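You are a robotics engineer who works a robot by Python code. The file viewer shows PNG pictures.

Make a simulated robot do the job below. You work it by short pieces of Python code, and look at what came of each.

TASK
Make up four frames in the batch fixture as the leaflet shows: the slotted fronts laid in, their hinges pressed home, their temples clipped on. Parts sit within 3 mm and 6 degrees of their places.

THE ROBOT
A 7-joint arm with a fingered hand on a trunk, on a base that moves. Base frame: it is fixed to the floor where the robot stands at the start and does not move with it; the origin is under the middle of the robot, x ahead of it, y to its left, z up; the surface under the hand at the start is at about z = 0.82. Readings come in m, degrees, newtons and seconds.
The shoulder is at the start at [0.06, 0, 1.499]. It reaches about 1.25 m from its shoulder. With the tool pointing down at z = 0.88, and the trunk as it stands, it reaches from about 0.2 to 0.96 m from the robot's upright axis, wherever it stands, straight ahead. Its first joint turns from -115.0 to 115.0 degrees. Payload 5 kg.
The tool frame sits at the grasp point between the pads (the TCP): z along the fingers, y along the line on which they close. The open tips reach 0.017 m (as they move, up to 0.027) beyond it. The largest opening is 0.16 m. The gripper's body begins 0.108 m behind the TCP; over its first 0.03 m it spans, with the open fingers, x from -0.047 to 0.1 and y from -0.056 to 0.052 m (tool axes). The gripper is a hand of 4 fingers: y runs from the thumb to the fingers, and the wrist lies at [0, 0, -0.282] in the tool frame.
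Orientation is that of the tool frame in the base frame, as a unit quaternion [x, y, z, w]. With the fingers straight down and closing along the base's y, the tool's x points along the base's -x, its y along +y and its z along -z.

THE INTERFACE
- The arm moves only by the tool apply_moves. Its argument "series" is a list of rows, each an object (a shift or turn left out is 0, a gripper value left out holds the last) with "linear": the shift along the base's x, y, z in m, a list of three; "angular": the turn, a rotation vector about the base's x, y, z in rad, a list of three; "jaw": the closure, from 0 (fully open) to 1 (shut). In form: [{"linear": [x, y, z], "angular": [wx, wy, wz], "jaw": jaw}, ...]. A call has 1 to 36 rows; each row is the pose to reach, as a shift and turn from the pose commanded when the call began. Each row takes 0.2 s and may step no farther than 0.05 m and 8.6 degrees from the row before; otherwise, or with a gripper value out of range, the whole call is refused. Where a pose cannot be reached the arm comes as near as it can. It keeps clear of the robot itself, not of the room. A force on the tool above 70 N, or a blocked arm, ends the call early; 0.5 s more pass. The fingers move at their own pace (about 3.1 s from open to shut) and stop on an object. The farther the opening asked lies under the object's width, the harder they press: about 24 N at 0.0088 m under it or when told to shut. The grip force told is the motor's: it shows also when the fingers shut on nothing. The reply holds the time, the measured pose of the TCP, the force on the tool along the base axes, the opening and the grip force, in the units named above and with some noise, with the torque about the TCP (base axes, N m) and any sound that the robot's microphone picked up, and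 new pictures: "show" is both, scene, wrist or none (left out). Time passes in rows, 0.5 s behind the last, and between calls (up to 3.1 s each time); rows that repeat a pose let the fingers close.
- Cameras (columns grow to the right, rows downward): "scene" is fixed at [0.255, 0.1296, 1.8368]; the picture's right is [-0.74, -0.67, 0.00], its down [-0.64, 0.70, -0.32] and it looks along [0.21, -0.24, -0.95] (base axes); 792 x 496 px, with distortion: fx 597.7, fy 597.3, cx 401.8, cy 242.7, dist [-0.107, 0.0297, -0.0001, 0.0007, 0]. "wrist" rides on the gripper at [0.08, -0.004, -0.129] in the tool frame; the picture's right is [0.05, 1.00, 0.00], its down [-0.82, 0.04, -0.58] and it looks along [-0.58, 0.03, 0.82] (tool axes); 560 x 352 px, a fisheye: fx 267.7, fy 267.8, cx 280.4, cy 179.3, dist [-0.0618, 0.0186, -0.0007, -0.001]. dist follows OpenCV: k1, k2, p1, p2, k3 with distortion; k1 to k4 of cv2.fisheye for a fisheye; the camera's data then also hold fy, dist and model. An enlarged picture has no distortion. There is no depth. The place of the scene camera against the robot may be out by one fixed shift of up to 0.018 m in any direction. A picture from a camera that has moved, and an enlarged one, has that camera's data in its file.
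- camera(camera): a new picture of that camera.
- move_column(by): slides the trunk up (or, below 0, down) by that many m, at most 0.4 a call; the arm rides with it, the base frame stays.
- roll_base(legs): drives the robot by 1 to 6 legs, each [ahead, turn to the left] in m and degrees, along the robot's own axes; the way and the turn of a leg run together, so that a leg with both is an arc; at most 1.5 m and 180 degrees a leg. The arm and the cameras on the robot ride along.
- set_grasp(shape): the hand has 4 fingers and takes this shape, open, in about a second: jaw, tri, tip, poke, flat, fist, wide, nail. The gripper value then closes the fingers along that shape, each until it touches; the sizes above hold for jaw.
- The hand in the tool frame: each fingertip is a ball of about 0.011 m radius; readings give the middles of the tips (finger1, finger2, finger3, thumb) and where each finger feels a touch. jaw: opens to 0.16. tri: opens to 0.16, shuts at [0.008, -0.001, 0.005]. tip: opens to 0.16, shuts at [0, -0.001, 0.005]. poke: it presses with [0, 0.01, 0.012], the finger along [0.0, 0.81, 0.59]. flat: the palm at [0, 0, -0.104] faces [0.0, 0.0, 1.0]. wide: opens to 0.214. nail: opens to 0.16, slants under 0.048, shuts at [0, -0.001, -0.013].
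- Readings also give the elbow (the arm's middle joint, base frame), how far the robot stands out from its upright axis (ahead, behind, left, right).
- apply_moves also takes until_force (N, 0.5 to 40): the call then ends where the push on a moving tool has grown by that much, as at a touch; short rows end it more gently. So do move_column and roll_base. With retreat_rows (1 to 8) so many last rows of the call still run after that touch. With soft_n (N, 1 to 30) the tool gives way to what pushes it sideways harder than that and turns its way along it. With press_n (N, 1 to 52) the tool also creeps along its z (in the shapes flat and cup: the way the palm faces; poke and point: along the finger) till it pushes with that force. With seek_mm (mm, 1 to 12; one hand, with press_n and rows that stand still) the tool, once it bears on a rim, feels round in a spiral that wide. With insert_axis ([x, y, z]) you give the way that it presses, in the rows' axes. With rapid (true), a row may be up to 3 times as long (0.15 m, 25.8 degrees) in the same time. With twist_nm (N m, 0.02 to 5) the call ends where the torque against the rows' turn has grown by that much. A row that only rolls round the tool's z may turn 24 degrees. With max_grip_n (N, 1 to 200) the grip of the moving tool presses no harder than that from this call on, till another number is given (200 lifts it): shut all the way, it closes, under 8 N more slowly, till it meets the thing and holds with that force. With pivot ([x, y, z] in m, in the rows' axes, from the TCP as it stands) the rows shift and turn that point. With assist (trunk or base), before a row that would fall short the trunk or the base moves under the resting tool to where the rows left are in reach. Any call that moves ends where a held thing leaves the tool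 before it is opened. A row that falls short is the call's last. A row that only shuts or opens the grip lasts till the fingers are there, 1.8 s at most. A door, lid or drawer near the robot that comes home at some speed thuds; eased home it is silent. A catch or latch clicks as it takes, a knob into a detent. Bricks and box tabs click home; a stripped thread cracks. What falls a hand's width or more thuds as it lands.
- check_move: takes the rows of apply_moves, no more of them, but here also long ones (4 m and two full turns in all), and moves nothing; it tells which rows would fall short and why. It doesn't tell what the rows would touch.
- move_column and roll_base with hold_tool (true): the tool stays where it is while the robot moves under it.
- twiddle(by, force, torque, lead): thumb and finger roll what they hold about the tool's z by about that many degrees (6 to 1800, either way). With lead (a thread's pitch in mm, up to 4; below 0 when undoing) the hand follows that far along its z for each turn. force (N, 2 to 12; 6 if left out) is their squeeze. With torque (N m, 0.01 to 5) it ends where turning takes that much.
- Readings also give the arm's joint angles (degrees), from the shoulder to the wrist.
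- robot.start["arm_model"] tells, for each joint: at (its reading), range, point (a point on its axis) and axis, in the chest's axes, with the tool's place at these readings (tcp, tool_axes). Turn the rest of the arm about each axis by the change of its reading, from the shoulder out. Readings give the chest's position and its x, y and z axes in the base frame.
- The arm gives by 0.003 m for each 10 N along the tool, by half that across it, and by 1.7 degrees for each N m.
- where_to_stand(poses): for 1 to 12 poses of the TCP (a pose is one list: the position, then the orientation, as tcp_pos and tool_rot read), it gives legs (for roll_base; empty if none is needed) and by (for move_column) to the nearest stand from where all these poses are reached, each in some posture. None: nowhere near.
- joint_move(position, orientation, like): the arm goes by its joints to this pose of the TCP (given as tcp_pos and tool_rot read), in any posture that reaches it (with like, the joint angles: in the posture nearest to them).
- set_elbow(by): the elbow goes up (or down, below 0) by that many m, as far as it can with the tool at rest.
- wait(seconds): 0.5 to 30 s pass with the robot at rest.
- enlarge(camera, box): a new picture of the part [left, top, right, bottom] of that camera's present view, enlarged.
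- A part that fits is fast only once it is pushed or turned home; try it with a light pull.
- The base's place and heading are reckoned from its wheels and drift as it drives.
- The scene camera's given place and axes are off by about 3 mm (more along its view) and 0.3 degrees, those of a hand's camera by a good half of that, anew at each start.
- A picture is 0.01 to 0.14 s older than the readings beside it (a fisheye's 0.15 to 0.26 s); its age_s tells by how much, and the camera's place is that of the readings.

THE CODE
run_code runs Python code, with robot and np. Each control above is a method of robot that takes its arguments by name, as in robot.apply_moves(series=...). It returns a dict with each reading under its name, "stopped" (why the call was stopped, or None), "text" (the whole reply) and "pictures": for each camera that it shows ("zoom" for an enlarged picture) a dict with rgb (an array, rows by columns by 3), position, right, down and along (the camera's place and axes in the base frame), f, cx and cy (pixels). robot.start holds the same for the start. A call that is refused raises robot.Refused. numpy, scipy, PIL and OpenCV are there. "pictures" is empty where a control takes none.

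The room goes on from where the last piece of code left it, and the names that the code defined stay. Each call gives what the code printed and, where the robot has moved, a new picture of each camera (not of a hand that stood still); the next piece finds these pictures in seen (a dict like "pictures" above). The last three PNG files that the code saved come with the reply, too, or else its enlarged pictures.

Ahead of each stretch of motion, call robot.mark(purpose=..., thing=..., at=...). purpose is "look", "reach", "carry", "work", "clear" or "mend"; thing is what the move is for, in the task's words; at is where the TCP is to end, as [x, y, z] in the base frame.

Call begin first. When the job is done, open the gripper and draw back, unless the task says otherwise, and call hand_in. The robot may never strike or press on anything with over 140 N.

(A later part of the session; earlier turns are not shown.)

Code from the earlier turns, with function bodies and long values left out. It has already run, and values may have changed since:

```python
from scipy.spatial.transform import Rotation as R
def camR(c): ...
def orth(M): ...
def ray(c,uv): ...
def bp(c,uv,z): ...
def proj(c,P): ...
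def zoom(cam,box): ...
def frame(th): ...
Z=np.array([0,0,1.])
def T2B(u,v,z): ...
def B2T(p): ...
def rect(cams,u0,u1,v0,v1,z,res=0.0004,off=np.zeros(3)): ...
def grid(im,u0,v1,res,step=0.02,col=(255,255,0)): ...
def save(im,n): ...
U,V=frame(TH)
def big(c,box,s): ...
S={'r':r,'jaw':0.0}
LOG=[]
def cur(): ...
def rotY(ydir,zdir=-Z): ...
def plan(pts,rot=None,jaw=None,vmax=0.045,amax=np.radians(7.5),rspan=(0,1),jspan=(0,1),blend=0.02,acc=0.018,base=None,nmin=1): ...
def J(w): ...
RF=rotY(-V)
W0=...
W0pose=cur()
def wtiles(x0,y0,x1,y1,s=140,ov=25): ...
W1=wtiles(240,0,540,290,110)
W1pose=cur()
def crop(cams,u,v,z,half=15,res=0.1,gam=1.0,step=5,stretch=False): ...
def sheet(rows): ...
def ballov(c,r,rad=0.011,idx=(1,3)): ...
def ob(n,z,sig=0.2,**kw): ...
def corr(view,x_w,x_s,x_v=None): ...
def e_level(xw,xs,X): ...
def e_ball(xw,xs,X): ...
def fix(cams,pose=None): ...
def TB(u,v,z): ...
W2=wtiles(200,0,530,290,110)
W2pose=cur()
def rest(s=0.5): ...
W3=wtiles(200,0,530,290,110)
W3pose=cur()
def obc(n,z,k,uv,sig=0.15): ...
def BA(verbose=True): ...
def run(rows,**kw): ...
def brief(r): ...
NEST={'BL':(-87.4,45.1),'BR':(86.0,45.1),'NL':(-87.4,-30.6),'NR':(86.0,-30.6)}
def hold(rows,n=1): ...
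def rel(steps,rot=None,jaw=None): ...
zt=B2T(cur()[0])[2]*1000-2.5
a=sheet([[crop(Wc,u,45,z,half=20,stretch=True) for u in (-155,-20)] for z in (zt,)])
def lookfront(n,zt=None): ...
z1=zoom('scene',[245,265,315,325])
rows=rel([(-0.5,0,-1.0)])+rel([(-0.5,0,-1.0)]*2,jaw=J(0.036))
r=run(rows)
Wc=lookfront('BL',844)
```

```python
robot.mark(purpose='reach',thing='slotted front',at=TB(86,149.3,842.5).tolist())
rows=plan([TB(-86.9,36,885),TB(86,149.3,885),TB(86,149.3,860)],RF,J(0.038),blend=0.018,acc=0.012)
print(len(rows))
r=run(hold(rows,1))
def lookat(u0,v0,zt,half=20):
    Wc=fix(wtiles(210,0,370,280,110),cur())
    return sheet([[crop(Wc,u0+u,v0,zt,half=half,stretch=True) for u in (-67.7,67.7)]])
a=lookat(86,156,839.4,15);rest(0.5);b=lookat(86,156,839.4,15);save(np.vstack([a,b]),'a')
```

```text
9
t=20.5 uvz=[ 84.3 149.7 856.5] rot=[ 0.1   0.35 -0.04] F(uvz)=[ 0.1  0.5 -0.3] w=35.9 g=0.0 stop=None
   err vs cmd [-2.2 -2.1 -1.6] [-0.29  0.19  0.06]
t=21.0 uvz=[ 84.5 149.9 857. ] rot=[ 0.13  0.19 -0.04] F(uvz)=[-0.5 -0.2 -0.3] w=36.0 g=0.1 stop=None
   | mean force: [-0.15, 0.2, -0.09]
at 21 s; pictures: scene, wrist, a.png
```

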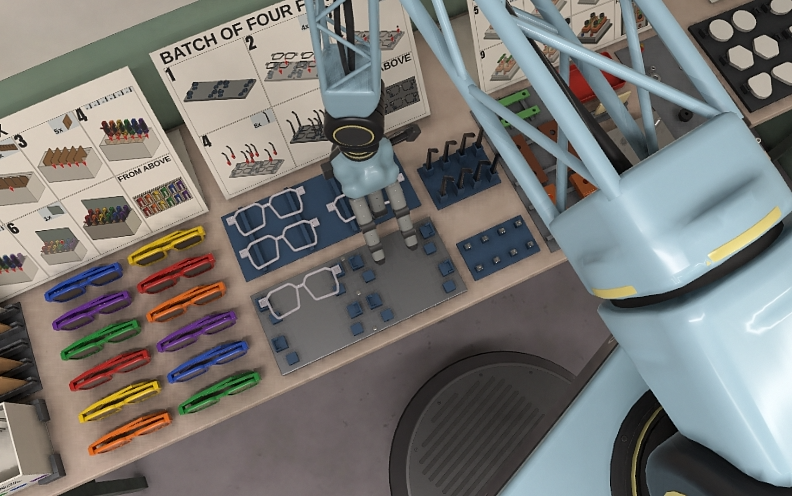

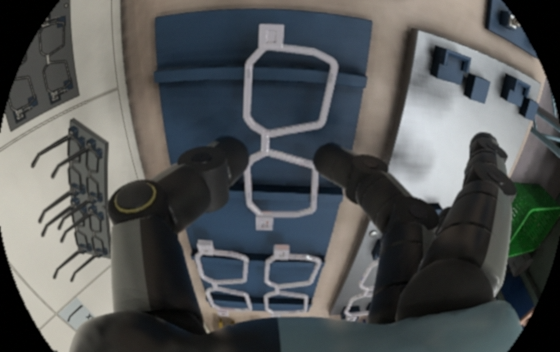

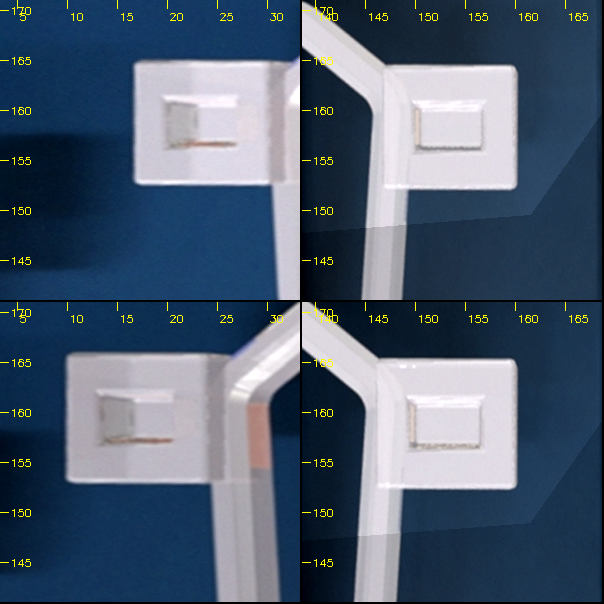

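```python
def shift(d,rot=None,n=None,jaw=None):
    d=np.array(d,float);L=np.linalg.norm(d)
    n=n or max(1,int(np.ceil(L/5)))
    f=[0.5-0.5*np.cos(np.pi*(i+1)/n) if n>2 else (i+1)/n for i in range(n)]
    fh=[min(1,x*1.8) for x in f]
    rows=[]
    for a,b in zip(fh,f):
        row=rel([(d[0]*a,d[1]*a,d[2]*b)],rot=None if rot is None else np.array(rot)*a)[0]
        if jaw is not None: row['jaw']=jaw
        rows.append(row)
    return rows
rows=shift((0.8,2.4,-14.0),rot=(-0.1,-0.2,-0.2))
r=run(rows)
r=run([{'jaw':J(0.012)}]*2,max_grip_n=5)
r=rest(0.5);print(r['fingertips'])
b=lookat(85,159,839.9,15);save(b,'a')
```

```text
t=22.1 uvz=[ 85.  152.7 843.9] rot=[-0.13 -0.19 -0.04] F(uvz)=[-0.6  0.1  0.2] w=36.0 g=0.1 stop=None
   err vs cmd [-2.3 -1.5 -0.2] [-0.41 -0.15  0.26]
t=23.6 uvz=[ 85.1 152.7 843.9] rot=[-0.13 -0.19 -0.04] F(uvz)=[-0.2  0.6  0.3] w=17.9 g=5.3 stop=None
   | mean force: [0.13, -0.14, 0.31]
   | touch: [-, [0.0, 0.0129, 0.0049], -, [-0.0003, -0.0128, 0.0033]]
   err vs cmd [-2.1 -1.4 -0.2] [-0.41 -0.15  0.26]
t=24.1 uvz=[ 85.1 152.7 843.9] rot=[-0.13 -0.19 -0.04] F(uvz)=[ 0.3  0.2 -0.5] w=16.8 g=4.7 stop=None
   | mean force: [0.17, 0.02, 0.52]
   | touch: [-, [-0.0001, 0.0132, 0.0051], -, [0.0004, -0.0122, 0.0041]]
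[[0.0299, 0.1006, 0.0014], [-0.0002, 0.0166, 0.0054], [-0.0298, 0.1008, 0.0013], [-0.0008, -0.0197, 0.0035]]
at 24 s; pictures: scene, wrist, a.png
```

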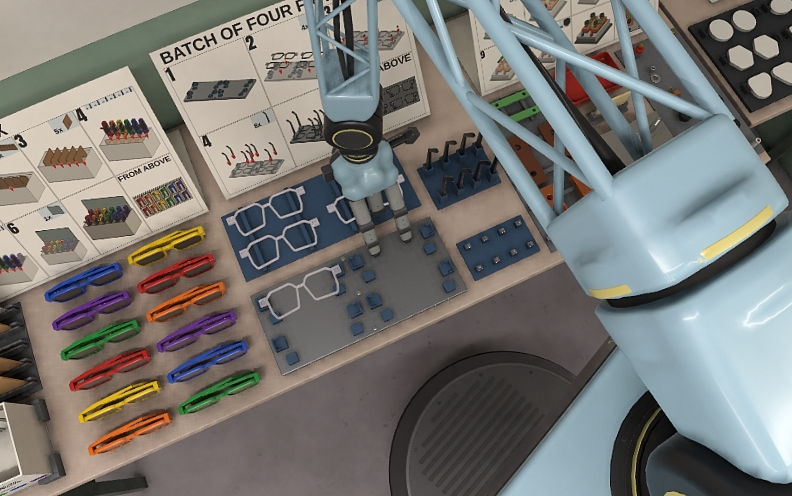

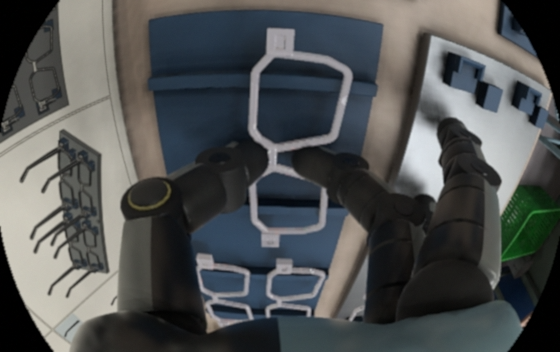

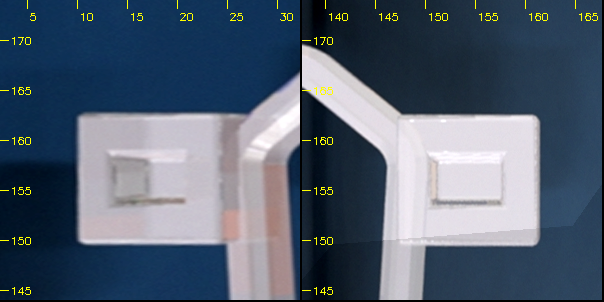

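```python
robot.mark(purpose='carry',thing='slotted front',at=TB(85.3,40.8,848).tolist())
rows=plan([TB(85.1,152.7,875),TB(85.3,40.8,877),TB(85.3,40.8,857)],RF,blend=0.016,acc=0.011)
r=run(rows);r=rest(0.5);print(r['fingertips'])
def lookplace(n):
    Wc=fix(wtiles(210,0,370,280,110),cur());u0,v0=NEST[n];zt=B2T(cur()[0])[2]*1000-2.4
    a=sheet([[crop(Wc,u0+u,v0,z,half=17,stretch=True) for u in (-70,70)] for z in (zt,844)]);save(a,'a');print('zt',zt);return Wc
Wc=lookplace('BR')
```

```text
t=26.0 uvz=[ 83.2  40.4 855.8] rot=[ 0.    0.   -0.04] F(uvz)=[-0.1 -0.5  1. ] w=14.9 g=4.9 stop=None
   | touch: [-, [-0.0003, 0.0123, 0.0062], -, [0.0008, -0.0096, 0.0051]]
   err vs cmd [-4.2 -1.8 -1.4] [-0.41 -0.15  0.22]
t=26.5 uvz=[ 83.5  40.9 856. ] rot=[ 0.    0.   -0.04] F(uvz)=[ 0.5 -0.1  0.4] w=14.9 g=4.9 stop=None
   | mean force: [-0.26, -0.04, -0.4]
   | touch: [-, [0.0001, 0.0137, 0.0055], -, [-0.0001, -0.0106, 0.0046]]
[[0.0303, 0.1002, 0.0019], [0.0004, 0.0147, 0.0054], [-0.0307, 0.1003, 0.0014], [-0.0008, -0.0197, 0.0035]]
zt 853.6
at 27 s; pictures: scene, wrist, a.png
```

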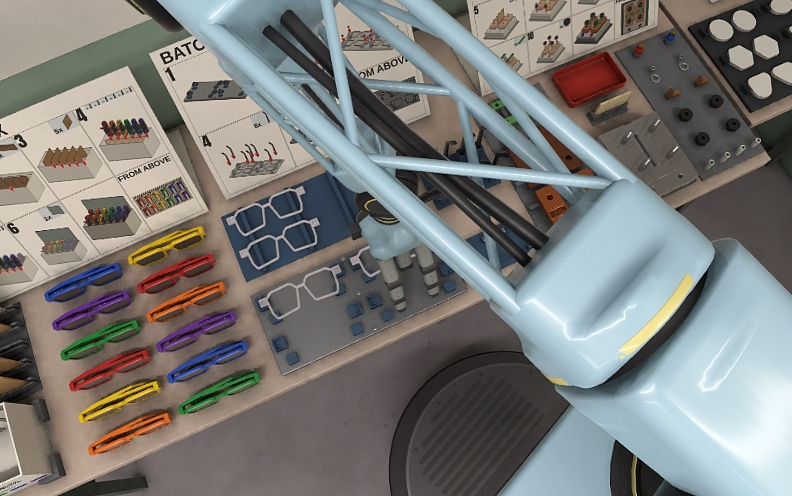

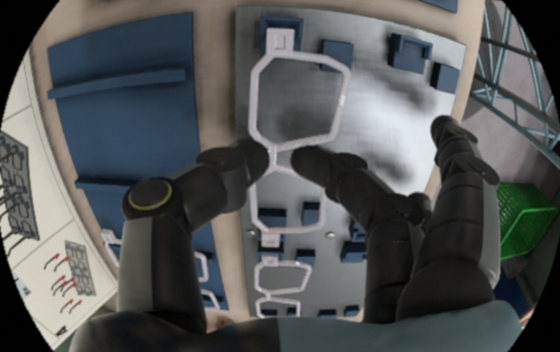

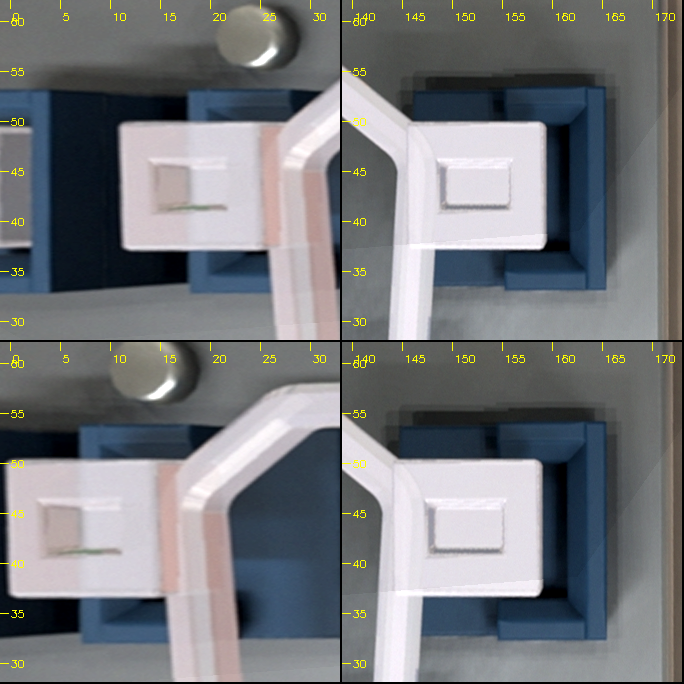

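```python
r=run(shift((1.5,-0.4,-8.3),n=4),until_force=3.5)
r=rest(0.5);print(r['fingertips'])
Wc=lookplace('BR')
```

```text
t=28.1 uvz=[ 87.1  40.7 851.5] rot=[ 0.    0.   -0.04] F(uvz)=[-1.  -1.2  1.3] w=15.0 g=5.1 stop=stopped in row 4: the force on the tool changed by as much as was asked; the commanded pose now lies on the row's line, as far along as the tool got
   | touch: [-, [-0.0006, 0.0132, 0.0048], -, [-0.0005, -0.011, 0.0037]]
   | stopped in row 4: the force on the tool changed by as much as was asked; the commanded pose now lies on the row's line, as far along as the tool got
t=28.6 uvz=[ 87.1  40.7 851.5] rot=[ 0.    0.   -0.04] F(uvz)=[-1.   0.1  1.8] w=15.0 g=5.5 stop=None
   | mean force: [-0.15, 0.68, 1.8]
   | touch: [-, [0.0004, 0.0125, 0.0045], -, [-0.0005, -0.0102, 0.0037]]
[[0.0303, 0.1002, 0.0019], [0.0, 0.0154, 0.005], [-0.0307, 0.1003, 0.0014], [0.0001, -0.019, 0.0032]]
zt 849.1
at 29 s; pictures: scene, wrist, a.png
```

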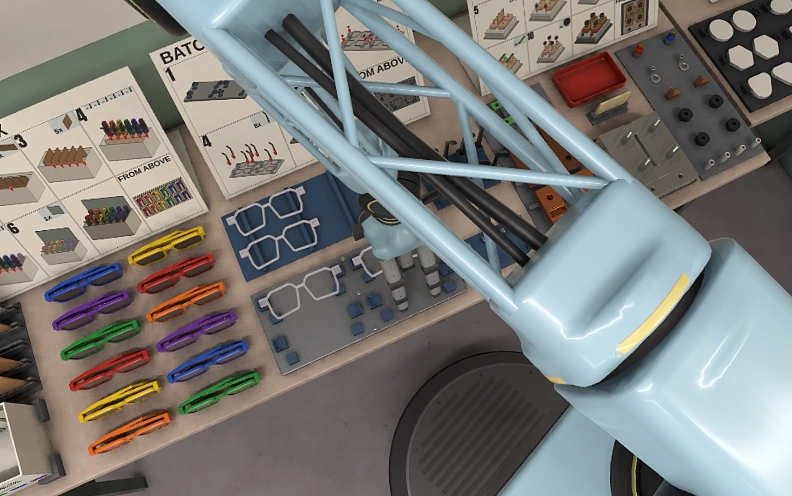

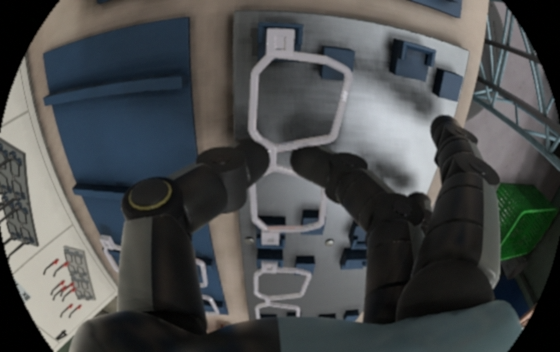

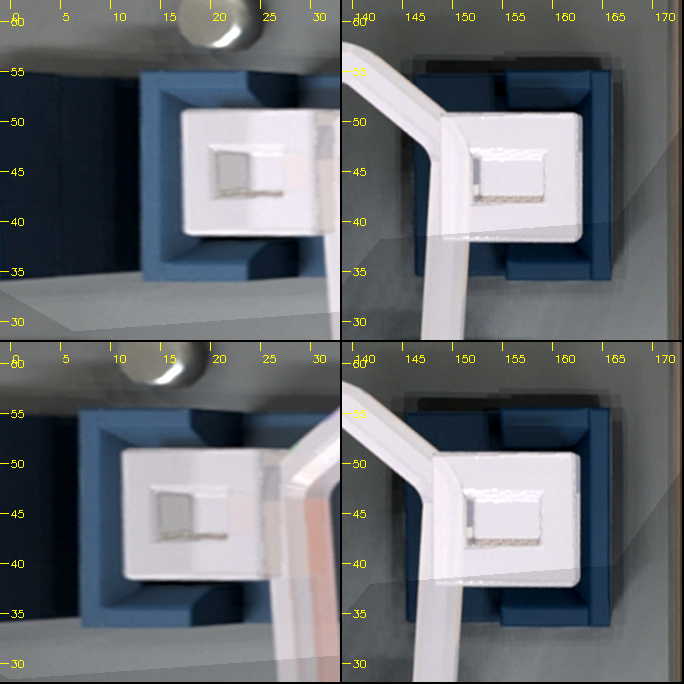

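```python
r=run(rel([(-0.7,0,0),(-0.7,0,-1.2),(-0.7,0,-2.4),(-0.7,0,-3.3)]),until_force=4)
r=rest(0.5);print(r['fingertips'])
Wc=lookplace('BR')
```

```text
t=30.0 uvz=[ 88.4  40.6 849.1] rot=[ 0.    0.   -0.04] F(uvz)=[-0.4  0.4  4.4] w=15.3 g=5.3 stop=None
   | touch: [-, [-0.0002, 0.0134, 0.0049], -, [0.0012, -0.0112, 0.0041]]
   err vs cmd [ 1.9 -0.1  0.9] [0. 0. 0.]
t=30.5 uvz=[ 88.3  40.7 849.2] rot=[ 0.    0.   -0.04] F(uvz)=[-1.4  0.9  5.4] w=14.2 g=5.1 stop=None
   | mean force: [0.52, 0.79, 4.68]
   | touch: [-, [-0.0008, 0.0133, 0.005], -, [0.0016, -0.0104, 0.0036]]
[[0.0302, 0.1011, 0.0008], [0.0, 0.0154, 0.005], [-0.0307, 0.1011, 0.001], [0.0004, -0.0195, 0.0038]]
zt 846.8
at 30 s; pictures: scene, wrist, a.png
```

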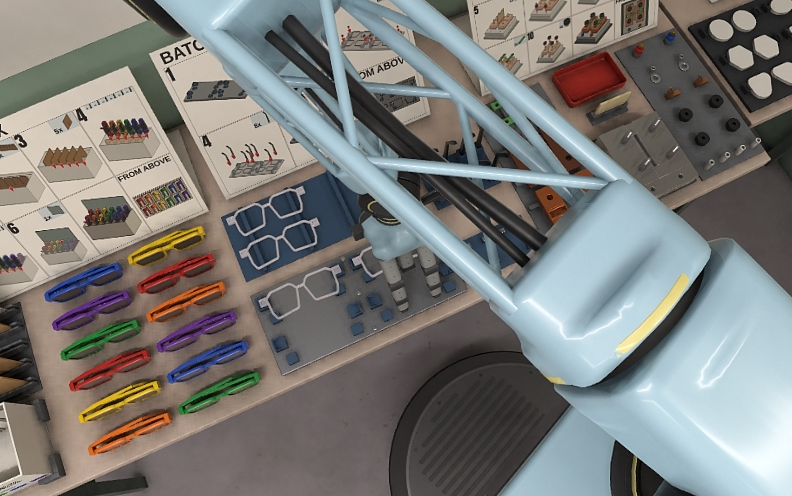

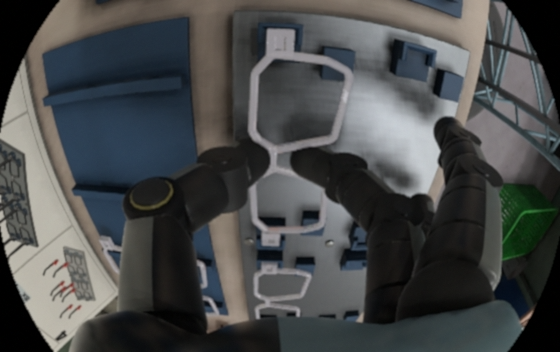

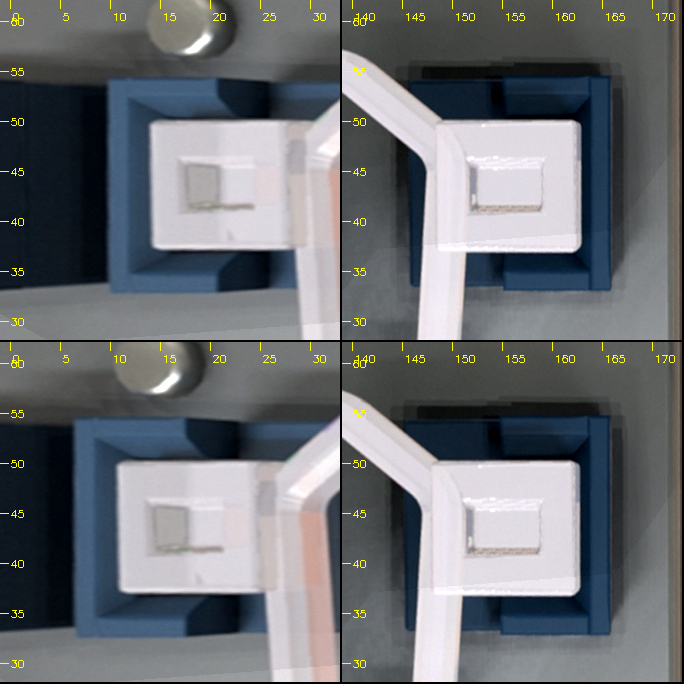

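```python
r=run(rel([(-0.8,0,0),(-1.6,0,0)]))
r=rest(0.5);print(r['fingertips'],r['moment'])
Wc=lookplace('BR')
```

```text
t=31.1 uvz=[ 86.4  40.  848.1] rot=[ 0.    0.   -0.04] F(uvz)=[ 0.3 -0.7  2.5] w=13.7 g=5.3 stop=None
   | touch: [-, [0.0006, 0.0131, 0.0049], -, [-0.0002, -0.013, 0.0069]]
   err vs cmd [ 1.5 -0.8 -0.1] [0. 0. 0.]
t=31.6 uvz=[ 86.4  40.  848. ] rot=[ 0.    0.   -0.04] F(uvz)=[-1.4 -0.3  3. ] w=13.7 g=4.7 stop=None
   | mean force: [0.21, -0.04, 2.88]
   | touch: [-, [0.0004, 0.0131, 0.005], -, [0.0002, -0.0141, 0.009]]
[[0.03, 0.0992, 0.0013], [0.0, 0.0154, 0.005], [-0.0305, 0.1001, 0.0023], [0.0004, -0.0195, 0.0038]] [0.02, -0.01, -0.01]
zt 845.6
at 32 s; pictures: scene, wrist, a.png
```

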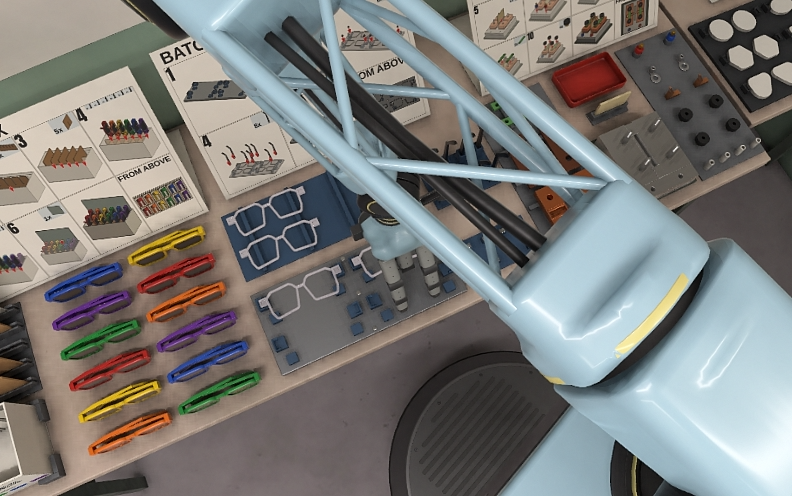

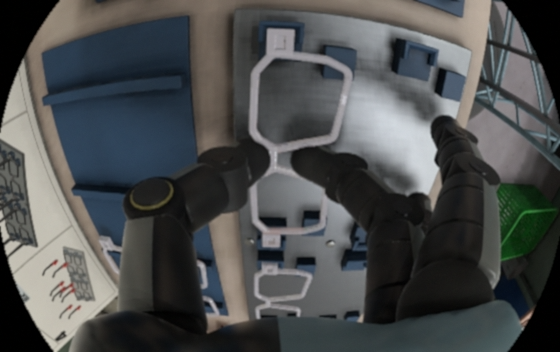

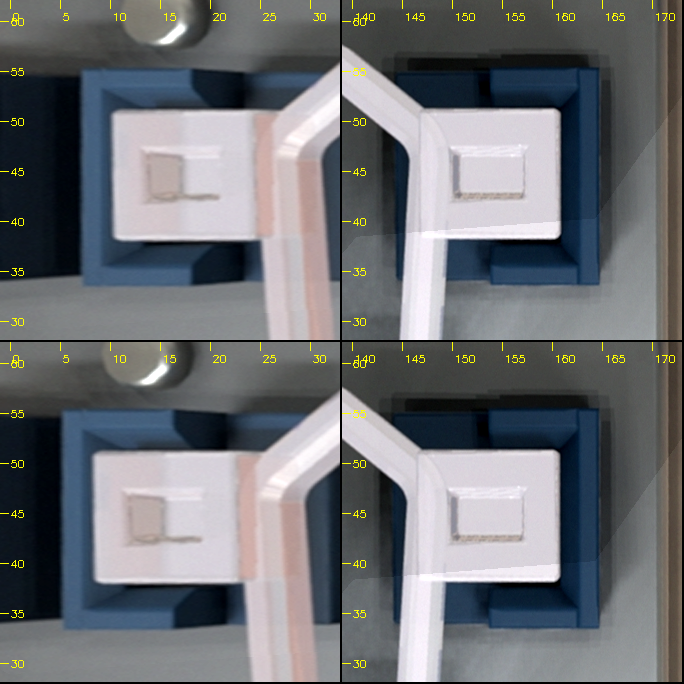

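```python
robot.mark(purpose='clear',thing='slotted front',at=TB(86,40,880).tolist())
r=run(rel([(0,0,0.8)]*2,jaw=J(0.036)))
RF2=R.from_rotvec(np.radians(-2.5)*U)*RF;S['Rref']=RF2
robot.mark(purpose='reach',thing='slotted front',at=TB(-87.3,139,843.5).tolist())
rows=plan([TB(86.4,40,884),TB(-87.3,139,884),TB(-87.3,139,859)],RF2,blend=0.018,acc=0.012,rspan=(0.15,0.8))
r=run(rows);rest(0.5)
b=lookat(-87.3,144.5,839.9,15);save(b,'a')
```

```text
t=33.0 uvz=[ 85.3  39.6 848.7] rot=[ 0.    0.   -0.04] F(uvz)=[-0.2 -0.3  0.5] w=37.0 g=0.0 stop=None
   err vs cmd [ 0.5 -1.1 -0.3] [0. 0. 0.]
t=35.3 uvz=[-88.1 139.8 860.9] rot=[ 0.12 -0.06 -0.04] F(uvz)=[-0.2  0.1  0.2] w=36.6 g=0.1 stop=None
   err vs cmd [-0.4 -0.3  1.6] [ 0.12 -0.06 -0.04]
t=35.8 uvz=[-87.7 139.8 860.6] rot=[ 0.27 -0.03  0.03] F(uvz)=[-0.1 -0.3 -0.5] w=36.6 g=0.0 stop=None
   | mean force: [0.21, -0.21, 0.02]
at 36 s; pictures: scene, wrist, a.png
```

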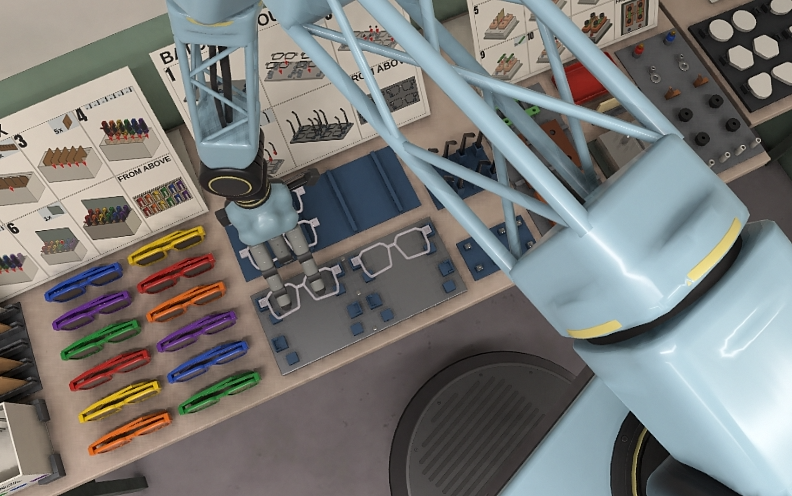

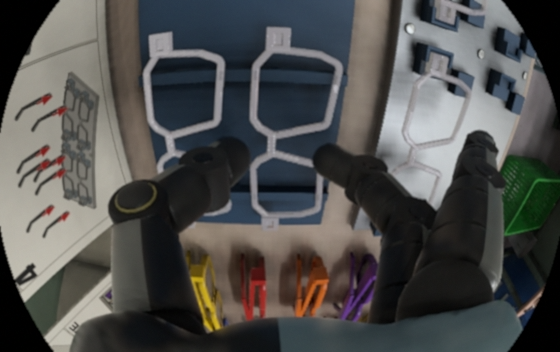

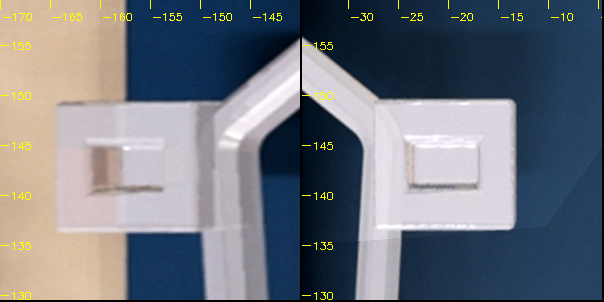

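```python
r=run(shift((0,-1.6,-15.8)))
r=run([{'jaw':J(0.012)}]*2,max_grip_n=5)
r=rest(0.5);print(r['fingertips'])
b=lookat(-88,143,841.4,15);save(b,'a')
```

```text
t=37.0 uvz=[-87.7 138.  844.8] rot=[ 0.27 -0.03  0.03] F(uvz)=[-0.1 -0.1  2. ] w=36.6 g=0.1 stop=None
   | touch: [-, -, -, [-0.0004, -0.0341, 0.0181]]
   err vs cmd [ 0.  -0.5  1.3] [ 0.27 -0.03  0.03]
t=38.3 uvz=[-87.7 137.9 844.4] rot=[ 0.28 -0.03 -0.04] F(uvz)=[-0.1  0.3 -0.3] w=18.0 g=5.2 stop=None
   | mean force: [0.07, 0.0, 0.77]
   | touch: [-, [-0.0004, 0.0114, 0.0052], -, [-0.0002, -0.0114, 0.0041]]
   err vs cmd [ 0.1 -0.6  0.9] [ 0.28 -0.03 -0.04]
t=38.8 uvz=[-87.6 138.  844.5] rot=[ 0.28 -0.03 -0.04] F(uvz)=[-0.1 -0.8  0.2] w=15.0 g=4.7 stop=None
   | mean force: [0.45, -0.08, 0.54]
   | touch: [-, [0.0001, 0.0125, 0.0047], -, [0.0001, -0.0121, 0.0051]]
[[0.0301, 0.0998, 0.0021], [0.0005, 0.0147, 0.0044], [-0.0296, 0.0998, 0.001], [-0.0001, -0.0206, 0.0039]]
at 39 s; pictures: scene, wrist, a.png
```

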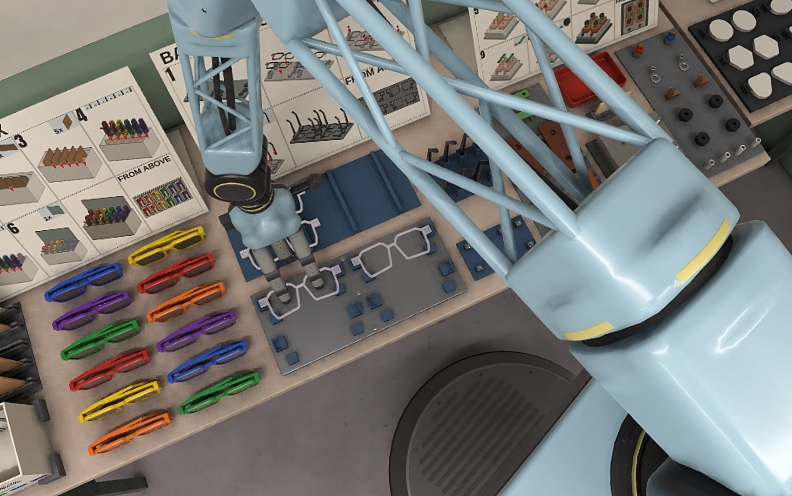

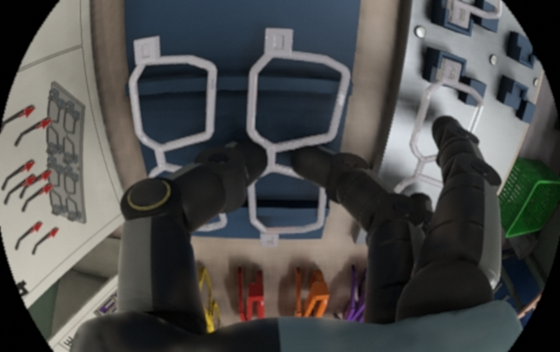

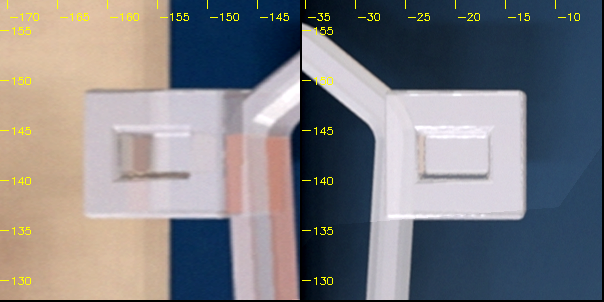

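```python
robot.mark(purpose='carry',thing='slotted front',at=TB(-87.4,-36.3,849).tolist())
rows=plan([TB(-87.6,138,880),TB(-87.4,-36.3,882),TB(-87.4,-36.3,857)],RF2,blend=0.016,acc=0.011)
r=run(rows);r=rest(0.5);print(r['fingertips'])
Wc=lookplace('NL')
```

```text
t=41.1 uvz=[-85.8 -37.  856.7] rot=[-0.26 -0.22 -0.03] F(uvz)=[-0.4 -0.2 -0.8] w=14.1 g=5.2 stop=None
   | touch: [-, [-0.0002, 0.0122, 0.0058], -, [-0.0004, -0.0111, 0.004]]
   err vs cmd [ 1.8 -1.2  0.7] [ 0.01 -0.25 -0.07]
t=41.6 uvz=[-85.8 -36.9 856.9] rot=[-0.26 -0.22 -0.03] F(uvz)=[-0.7 -0.2  0.3] w=14.1 g=5.4 stop=None
   | mean force: [-0.09, 0.0, -0.3]
   | touch: [-, [0.0002, 0.0118, 0.0061], -, [-0.0002, -0.0109, 0.0037]]
[[0.0301, 0.0998, 0.0021], [0.0005, 0.0151, 0.0057], [-0.0296, 0.0998, 0.001], [-0.0001, -0.0206, 0.0039]]
zt 854.5
at 42 s; pictures: scene, wrist, a.png
```

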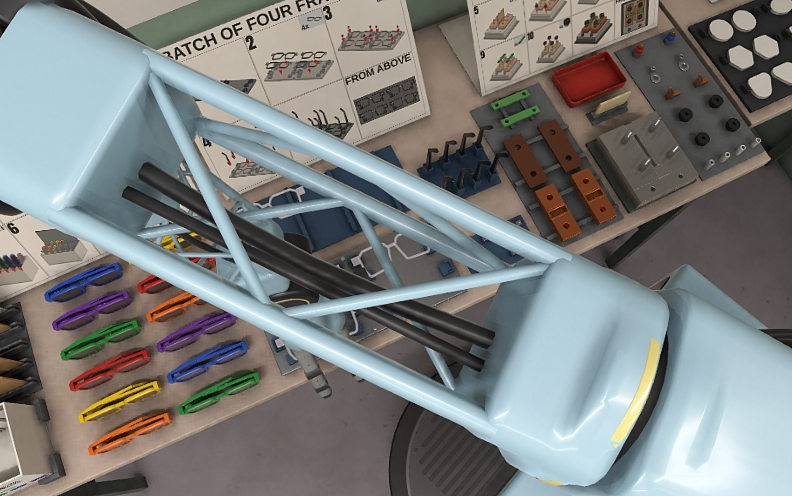

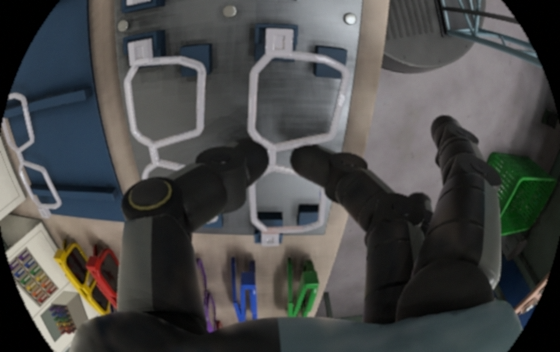

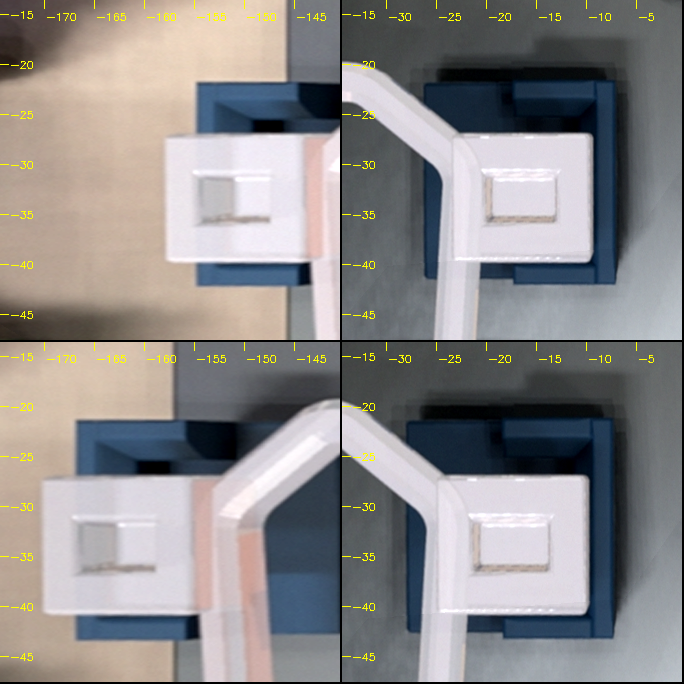

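```python
p0=B2T(cur()[0])*1000;goal=p0+[-2.3,1.0,-7.9];print(goal,S['r']['joint angles'])
r=run(rel([(-1.3,0.6,-1.2),(-1.5,0.7,-2.5)]));print(r['joint angles'])
e=goal-B2T(cur()[0])*1000;print('left',e.round(1))
if np.hypot(*e[:2])<1.2:
    r=run(shift((0.6*e[0],0.6*e[1],e[2]-0.6),n=3),until_force=3.5);print(r['joint angles'])
r=rest(0.5)
Wc=lookplace('NL')
```

```text
[-88.09893672 -35.92617577 849.        ] [-18.6, 74.4, -6.8, 118.2, -39.0, -13.1, -102.6]
t=42.3 uvz=[-86.9 -36.3 854. ] rot=[-0.26 -0.22 -0.03] F(uvz)=[-0.1  0.5 -0.8] w=14.1 g=4.8 stop=None
   | touch: [-, [0.0004, 0.0113, 0.0064], -, [0.0, -0.0112, 0.0035]]
   err vs cmd [ 2.1 -1.1  0.5] [ 0.01 -0.25 -0.07]
[-18.5, 74.6, -6.6, 117.7, -39.1, -12.7, -102.5]
left [-1.2  0.4 -5. ]
t=42.8 uvz=[-87.  -36.4 853.8] rot=[-0.26 -0.22 -0.03] F(uvz)=[ 0.  -0.3 -0.7] w=14.1 g=4.9 stop=None
   | mean force: [-0.07, 0.19, -0.05]
   | touch: [-, [0.0002, 0.012, 0.0062], -, [0.0, -0.0106, 0.0043]]
zt 851.4
at 43 s; pictures: scene, wrist, a.png
```

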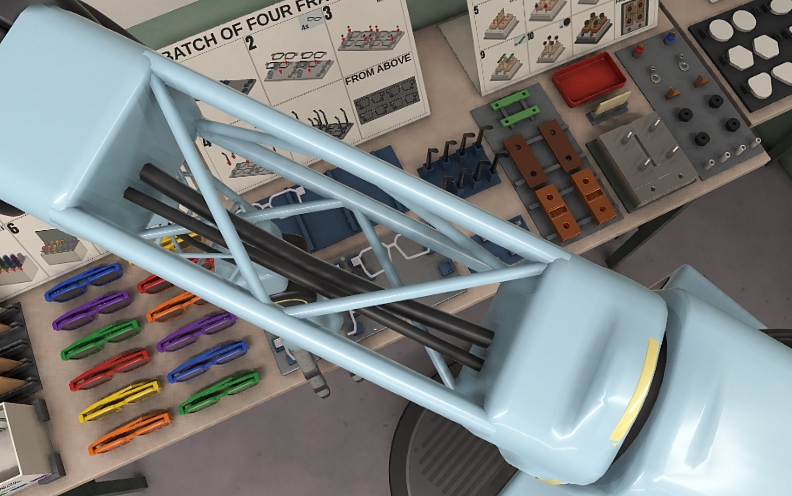

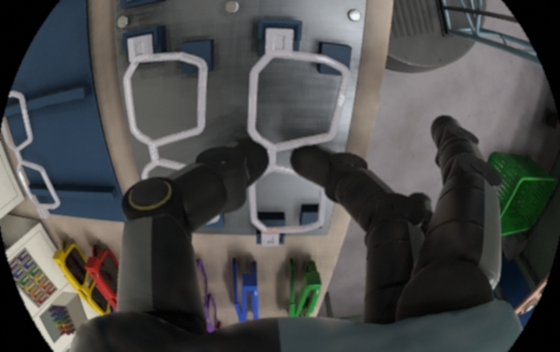

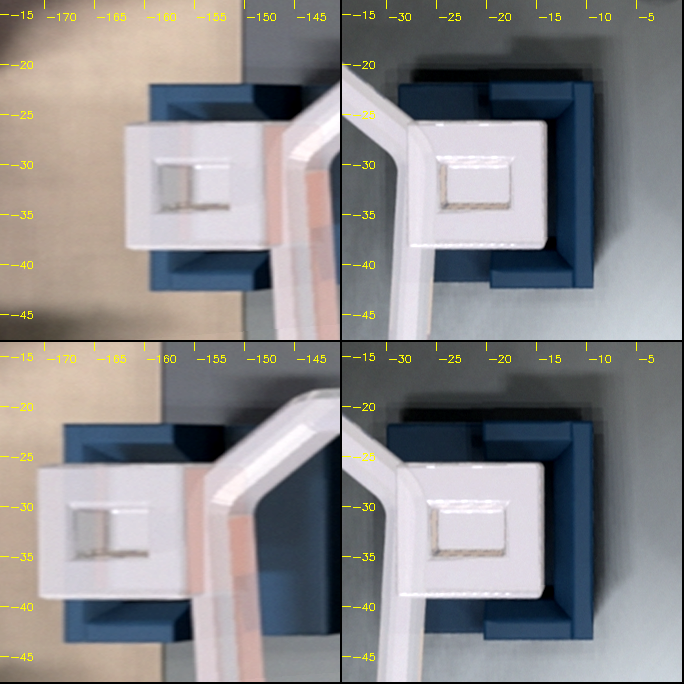

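```python
def camrel(c,pose=None):
    p,Rt=pose or cur();M=orth(camR(c))
    return (Rt.inv().apply(np.array(c['position'])-p)*1000).round(2), Rt.inv().apply(M[2]).round(4),Rt.inv().apply(M[0]).round(4)
print(camrel(W0[0],W0pose));print(camrel(W1[0],W1pose));print(camrel(W2[0],W2pose));print(camrel(W3[0],W3pose))
print('now',camrel(seen['wrist']))
for i in range(3):
    c=robot.camera(camera='wrist');print(camrel(c['pictures']['wrist']),c['text'],list(c.keys()))
print([camrel(c) for c in Wc[:2]])
for r in LOG[-5:]: print(r['clock'],r['tcp_pos'],r['tool_rot'],r['joint angles'],r['elbow'])
```

```text
(array([  81.25,   -3.64, -128.66]), array([-0.5757,  0.0285,  0.8172]), array([ 4.870e-02,  9.988e-01, -5.000e-04]))
(array([  79.92,   -4.64, -127.82]), array([-0.5771,  0.0285,  0.8162]), array([0.0525, 0.9986, 0.0023]))
(array([  81.47,   -3.59, -127.9 ]), array([-0.577 ,  0.0305,  0.8162]), array([ 0.0493,  0.9988, -0.0024]))
(array([  81.81,   -3.89, -127.67]), array([-0.5788,  0.0321,  0.8149]), array([ 0.052 ,  0.9986, -0.0025]))
now (array([  78.76,   -4.6 , -128.17]), array([-0.5774,  0.0301,  0.8159]), array([ 5.160e-02,  9.987e-01, -3.000e-04]))
(array([  78.76,   -4.6 , -128.17]), array([-0.5774,  0.0301,  0.8159]), array([ 5.160e-02,  9.987e-01, -3.000e-04])) taken ['stopped', 'text', 'taken', 'pictures']
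(array([  78.76,   -4.6 , -128.17]), array([-0.5774,  0.0301,  0.8159]), array([ 5.160e-02,  9.987e-01, -3.000e-04])) taken ['stopped', 'text', 'taken', 'pictures']
(array([  78.76,   -4.6 , -128.17]), array([-0.5774,  0.0301,  0.8159]), array([ 5.160e-02,  9.987e-01, -3.000e-04])) taken ['stopped', 'text', 'taken', 'pictures']
[(array([  78.75,   -4.67, -127.78]), array([-0.5783,  0.0301,  0.8153]), array([5.240e-02, 9.986e-01, 3.000e-04])), (array([  78.75,   -4.67, -127.78]), array([-0.5783,  0.0301,  0.8153]), array([5.240e-02, 9.986e-01, 3.000e-04]))]
38.8 [0.6381, 0.025, 0.8445] [-0.555, 0.832, 0.016, -0.011] [6.7, 76.7, 10.1, 97.7, -49.8, 12.1, -112.2] [0.5518, -0.0491, 1.5745]
41.1 [0.4757, 0.0904, 0.8567] [-0.555, 0.832, 0.019, -0.015] [-18.6, 74.4, -6.8, 118.2, -39.0, -13.1, -102.6] [0.5261, 0.1532, 1.5953]
41.6 [0.4758, 0.0904, 0.8569] [-0.555, 0.832, 0.019, -0.015] [-18.6, 74.4, -6.8, 118.2, -39.0, -13.1, -102.6] [0.5248, 0.152, 1.5949]
42.3 [0.4768, 0.0912, 0.854] [-0.555, 0.832, 0.019, -0.015] [-18.5, 74.6, -6.6, 117.7, -39.1, -12.7, -102.5] [0.527, 0.154, 1.5914]
42.8 [0.4767, 0.0913, 0.8538] [-0.555, 0.832, 0.019, -0.015] [-18.6, 74.6, -6.6, 117.7, -39.1, -12.7, -102.5] [0.527, 0.154, 1.5914]
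at 43 s; pictures: none, as the robot has not moved
```

```python
r=run(rel([(0,0,-1.5),(0,0,-3.2),(0,0,-4.5),(0,0,-5.4)]),until_force=3.5)
r=rest(0.5)
Wc=lookplace('NL')
```

```text
t=43.8 uvz=[-87.9 -35.5 850. ] rot=[-0.26 -0.22 -0.03] F(uvz)=[0.3 0.4 3.1] w=14.1 g=4.7 stop=None
   | touch: [-, [0.0003, 0.0122, 0.0071], -, [-0.0009, -0.0152, 0.0103]]
   err vs cmd [ 1.1 -0.4  1.9] [ 0.01 -0.25 -0.07]
t=44.3 uvz=[-87.9 -35.5 850. ] rot=[-0.17 -0.29 -0.03] F(uvz)=[-0.   0.5  2.7] w=14.2 g=4.7 stop=None
   | mean force: [0.64, -0.31, 2.77]
   | touch: [-, [0.0002, 0.0119, 0.006], -, [-0.0004, -0.016, 0.0098]]
zt 847.6
at 44 s; pictures: scene, wrist, a.png
```

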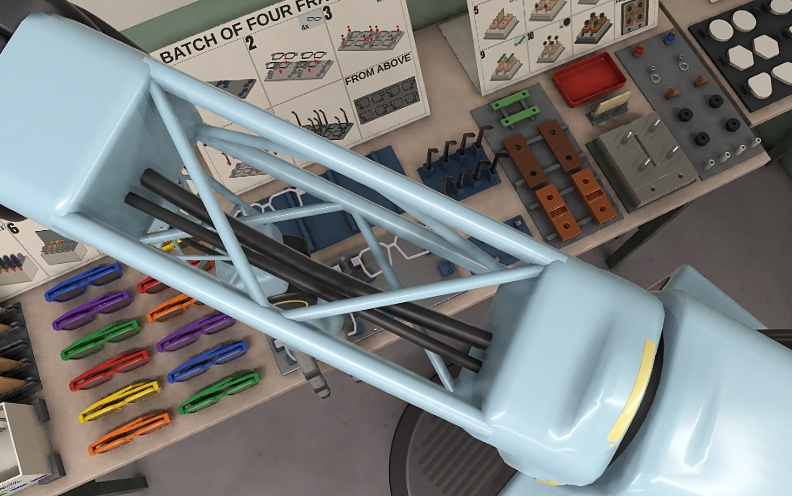

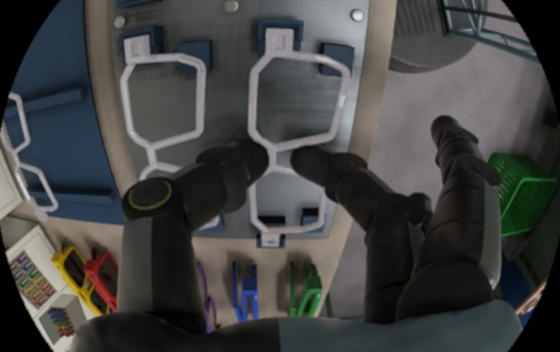

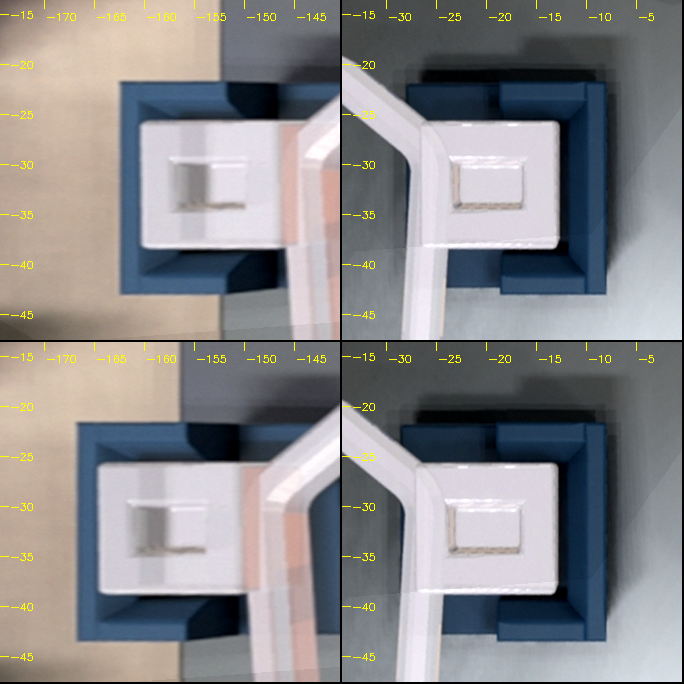

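```python
robot.mark(purpose='clear',thing='slotted front',at=TB(-88,-35.5,880).tolist())
r=run(rel([(0,0,0.6)]*2,jaw=J(0.036)))
S['Rref']=RF
robot.mark(purpose='reach',thing='slotted front',at=TB(-87.6,206.5,843.5).tolist())
rows=plan([TB(-88,-35.5,884),TB(-87.6,206,884),TB(-87.6,206,859)],RF,blend=0.018,acc=0.012,rspan=(0.15,0.8))
r=run(rows);rest(0.5)
CT=np.mean([camrel(W0[0],W0pose)[0],camrel(W1[0],W1pose)[0],camrel(W2[0],W2pose)[0],[78.76,-4.6,-128.17],[80,-4,-129]],0);print(CT,camrel(robot.camera(camera='wrist')['pictures']['wrist']))
b=lookat(-87.3,212.4,839.9,15);save(b,'a')
```

```text
t=45.9 uvz=[-88.8 -35.6 850.4] rot=[-0.07 -0.35 -0.03] F(uvz)=[ 0.3 -0.6  3.4] w=39.0 g=0.1 stop=None
   | touch: [-, -, -, [-0.0014, -0.0372, 0.0186]]
   err vs cmd [ 0.2 -0.4  1.7] [ 0.2  -0.38 -0.07]
t=48.4 uvz=[-86.  206.2 857.8] rot=[-0.22  0.29 -0.04] F(uvz)=[-0.3 -0.4  0. ] w=37.5 g=0.0 stop=None
   err vs cmd [ 1.8 -0.3  0.5] [-0.02 -0.09 -0.12]
t=48.9 uvz=[-85.8 206.2 857.8] rot=[-0.06  0.32 -0.2 ] F(uvz)=[-0.8 -0.4  0.2] w=37.5 g=0.1 stop=None
   | mean force: [0.24, -0.36, 0.2]
[  80.28    -4.094 -128.31 ] (array([  81.22,   -4.07, -130.16]), array([-0.5765,  0.031 ,  0.8165]), array([ 0.0508,  0.9987, -0.0021]))
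at 49 s; pictures: scene, wrist, a.png
```

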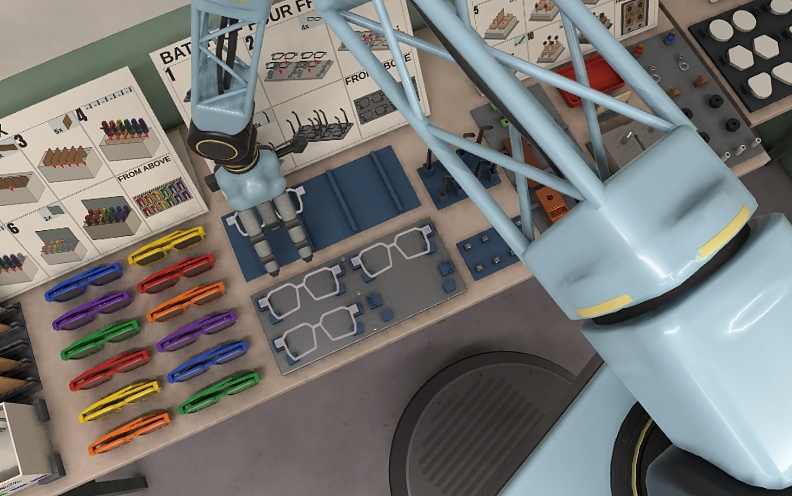

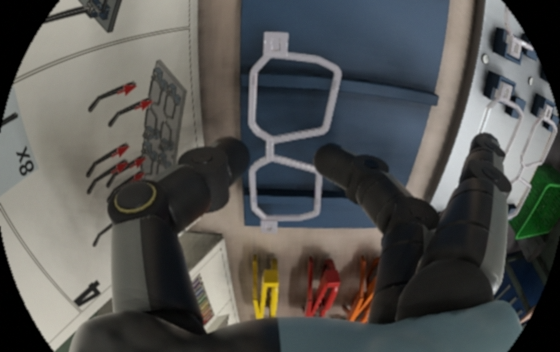

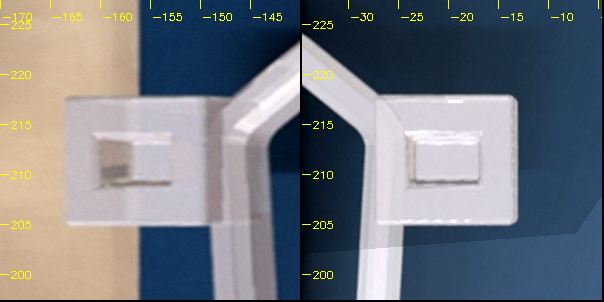

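```python
CT=np.array([80.3,-4.1,-128.6])/1000
def fixw(cams,pose=None):
    pose=pose or cur();out=[]
    for c in cams:
        d=dict(c);d['position']=pose[0]+pose[1].apply(CT);out.append(d)
    return fix(out,pose)
def lookat(u0,v0,zt,half=20):
    Wc=fixw(wtiles(210,0,370,280,110))
    return sheet([[crop(Wc,u0+u,v0,zt,half=half,stretch=True) for u in (-67.7,67.7)]])
def lookplace(n):
    Wc=fixw(wtiles(210,0,370,280,110));u0,v0=NEST[n];zt=B2T(cur()[0])[2]*1000-3
    a=sheet([[crop(Wc,u0+u,v0,z,half=17,stretch=True) for u in (-70,70)] for z in (zt,844)]);save(a,'a');print('zt',zt);return Wc
r=run(shift((-2.5,0.2,-15.2)))
r=run([{'jaw':J(0.012)}]*2,max_grip_n=5);print(r['fingertips'])
ok=0.012<r['gripper_width']<0.024 and r['gripper_force']>3
if ok:
    robot.mark(purpose='carry',thing='slotted front',at=TB(86,-35.8,848).tolist())
    p=B2T(cur()[0])*1000
    rows=plan([TB(p[0],p[1],882),TB(86,-35.8,884),TB(86,-35.8,855.5)],RF,blend=0.018,acc=0.011)
    r=run(rows);r=rest(0.5);print(r['fingertips'])
    Wc=lookplace('NR')
```

```text
t=50.2 uvz=[-88.6 206.  843.4] rot=[-0.06  0.32 -0.2 ] F(uvz)=[-1.   0.1  0.3] w=37.5 g=0.0 stop=None
   | touch: [-, [0.0038, 0.0281, 0.0192], -, -]
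   err vs cmd [ 1.7 -0.6  1.3] [ 0.14 -0.06 -0.28]
t=51.6 uvz=[-88.5 206.3 843.3] rot=[-0.06  0.32 -0.04] F(uvz)=[-0.1  0.7 -0.2] w=19.9 g=4.8 stop=None
   | mean force: [0.38, -0.22, 0.66]
   | touch: [-, [-0.0001, 0.0145, 0.0049], -, [0.0017, -0.0152, 0.0065]]
   err vs cmd [ 1.8 -0.3  1.2] [ 0.14 -0.06 -0.12]
[[0.0308, 0.1103, -0.0031], [0.0003, 0.0172, 0.0041], [-0.0303, 0.1101, -0.0036], [0.0, -0.0215, 0.0041]]
t=54.3 uvz=[ 87.4 -35.1 854.2] rot=[-0.22 -0.13 -0.04] F(uvz)=[0.2 0.5 0.3] w=16.9 g=4.9 stop=None
   | touch: [-, [0.0007, 0.0135, 0.0053], -, [0.0004, -0.0122, 0.0039]]
   err vs cmd [ 3.2  0.5 -0.1] [-0.08 -0.19 -0.16]
t=54.8 uvz=[ 87.3 -35.1 854.4] rot=[-0.22 -0.13 -0.04] F(uvz)=[0.4 0.2 0.2] w=16.9 g=4.9 stop=None
   | mean force: [-0.28, 0.0, 0.03]
   | touch: [-, [0.0002, 0.0133, 0.0048], -, [-0.0005, -0.0114, 0.0038]]
[[0.0301, 0.1011, 0.0019], [-0.0001, 0.016, 0.0053], [-0.0297, 0.1013, 0.002], [-0.0001, -0.0191, 0.0026]]
zt 851.4000000000001
at 55 s; pictures: scene, wrist, a.png
```

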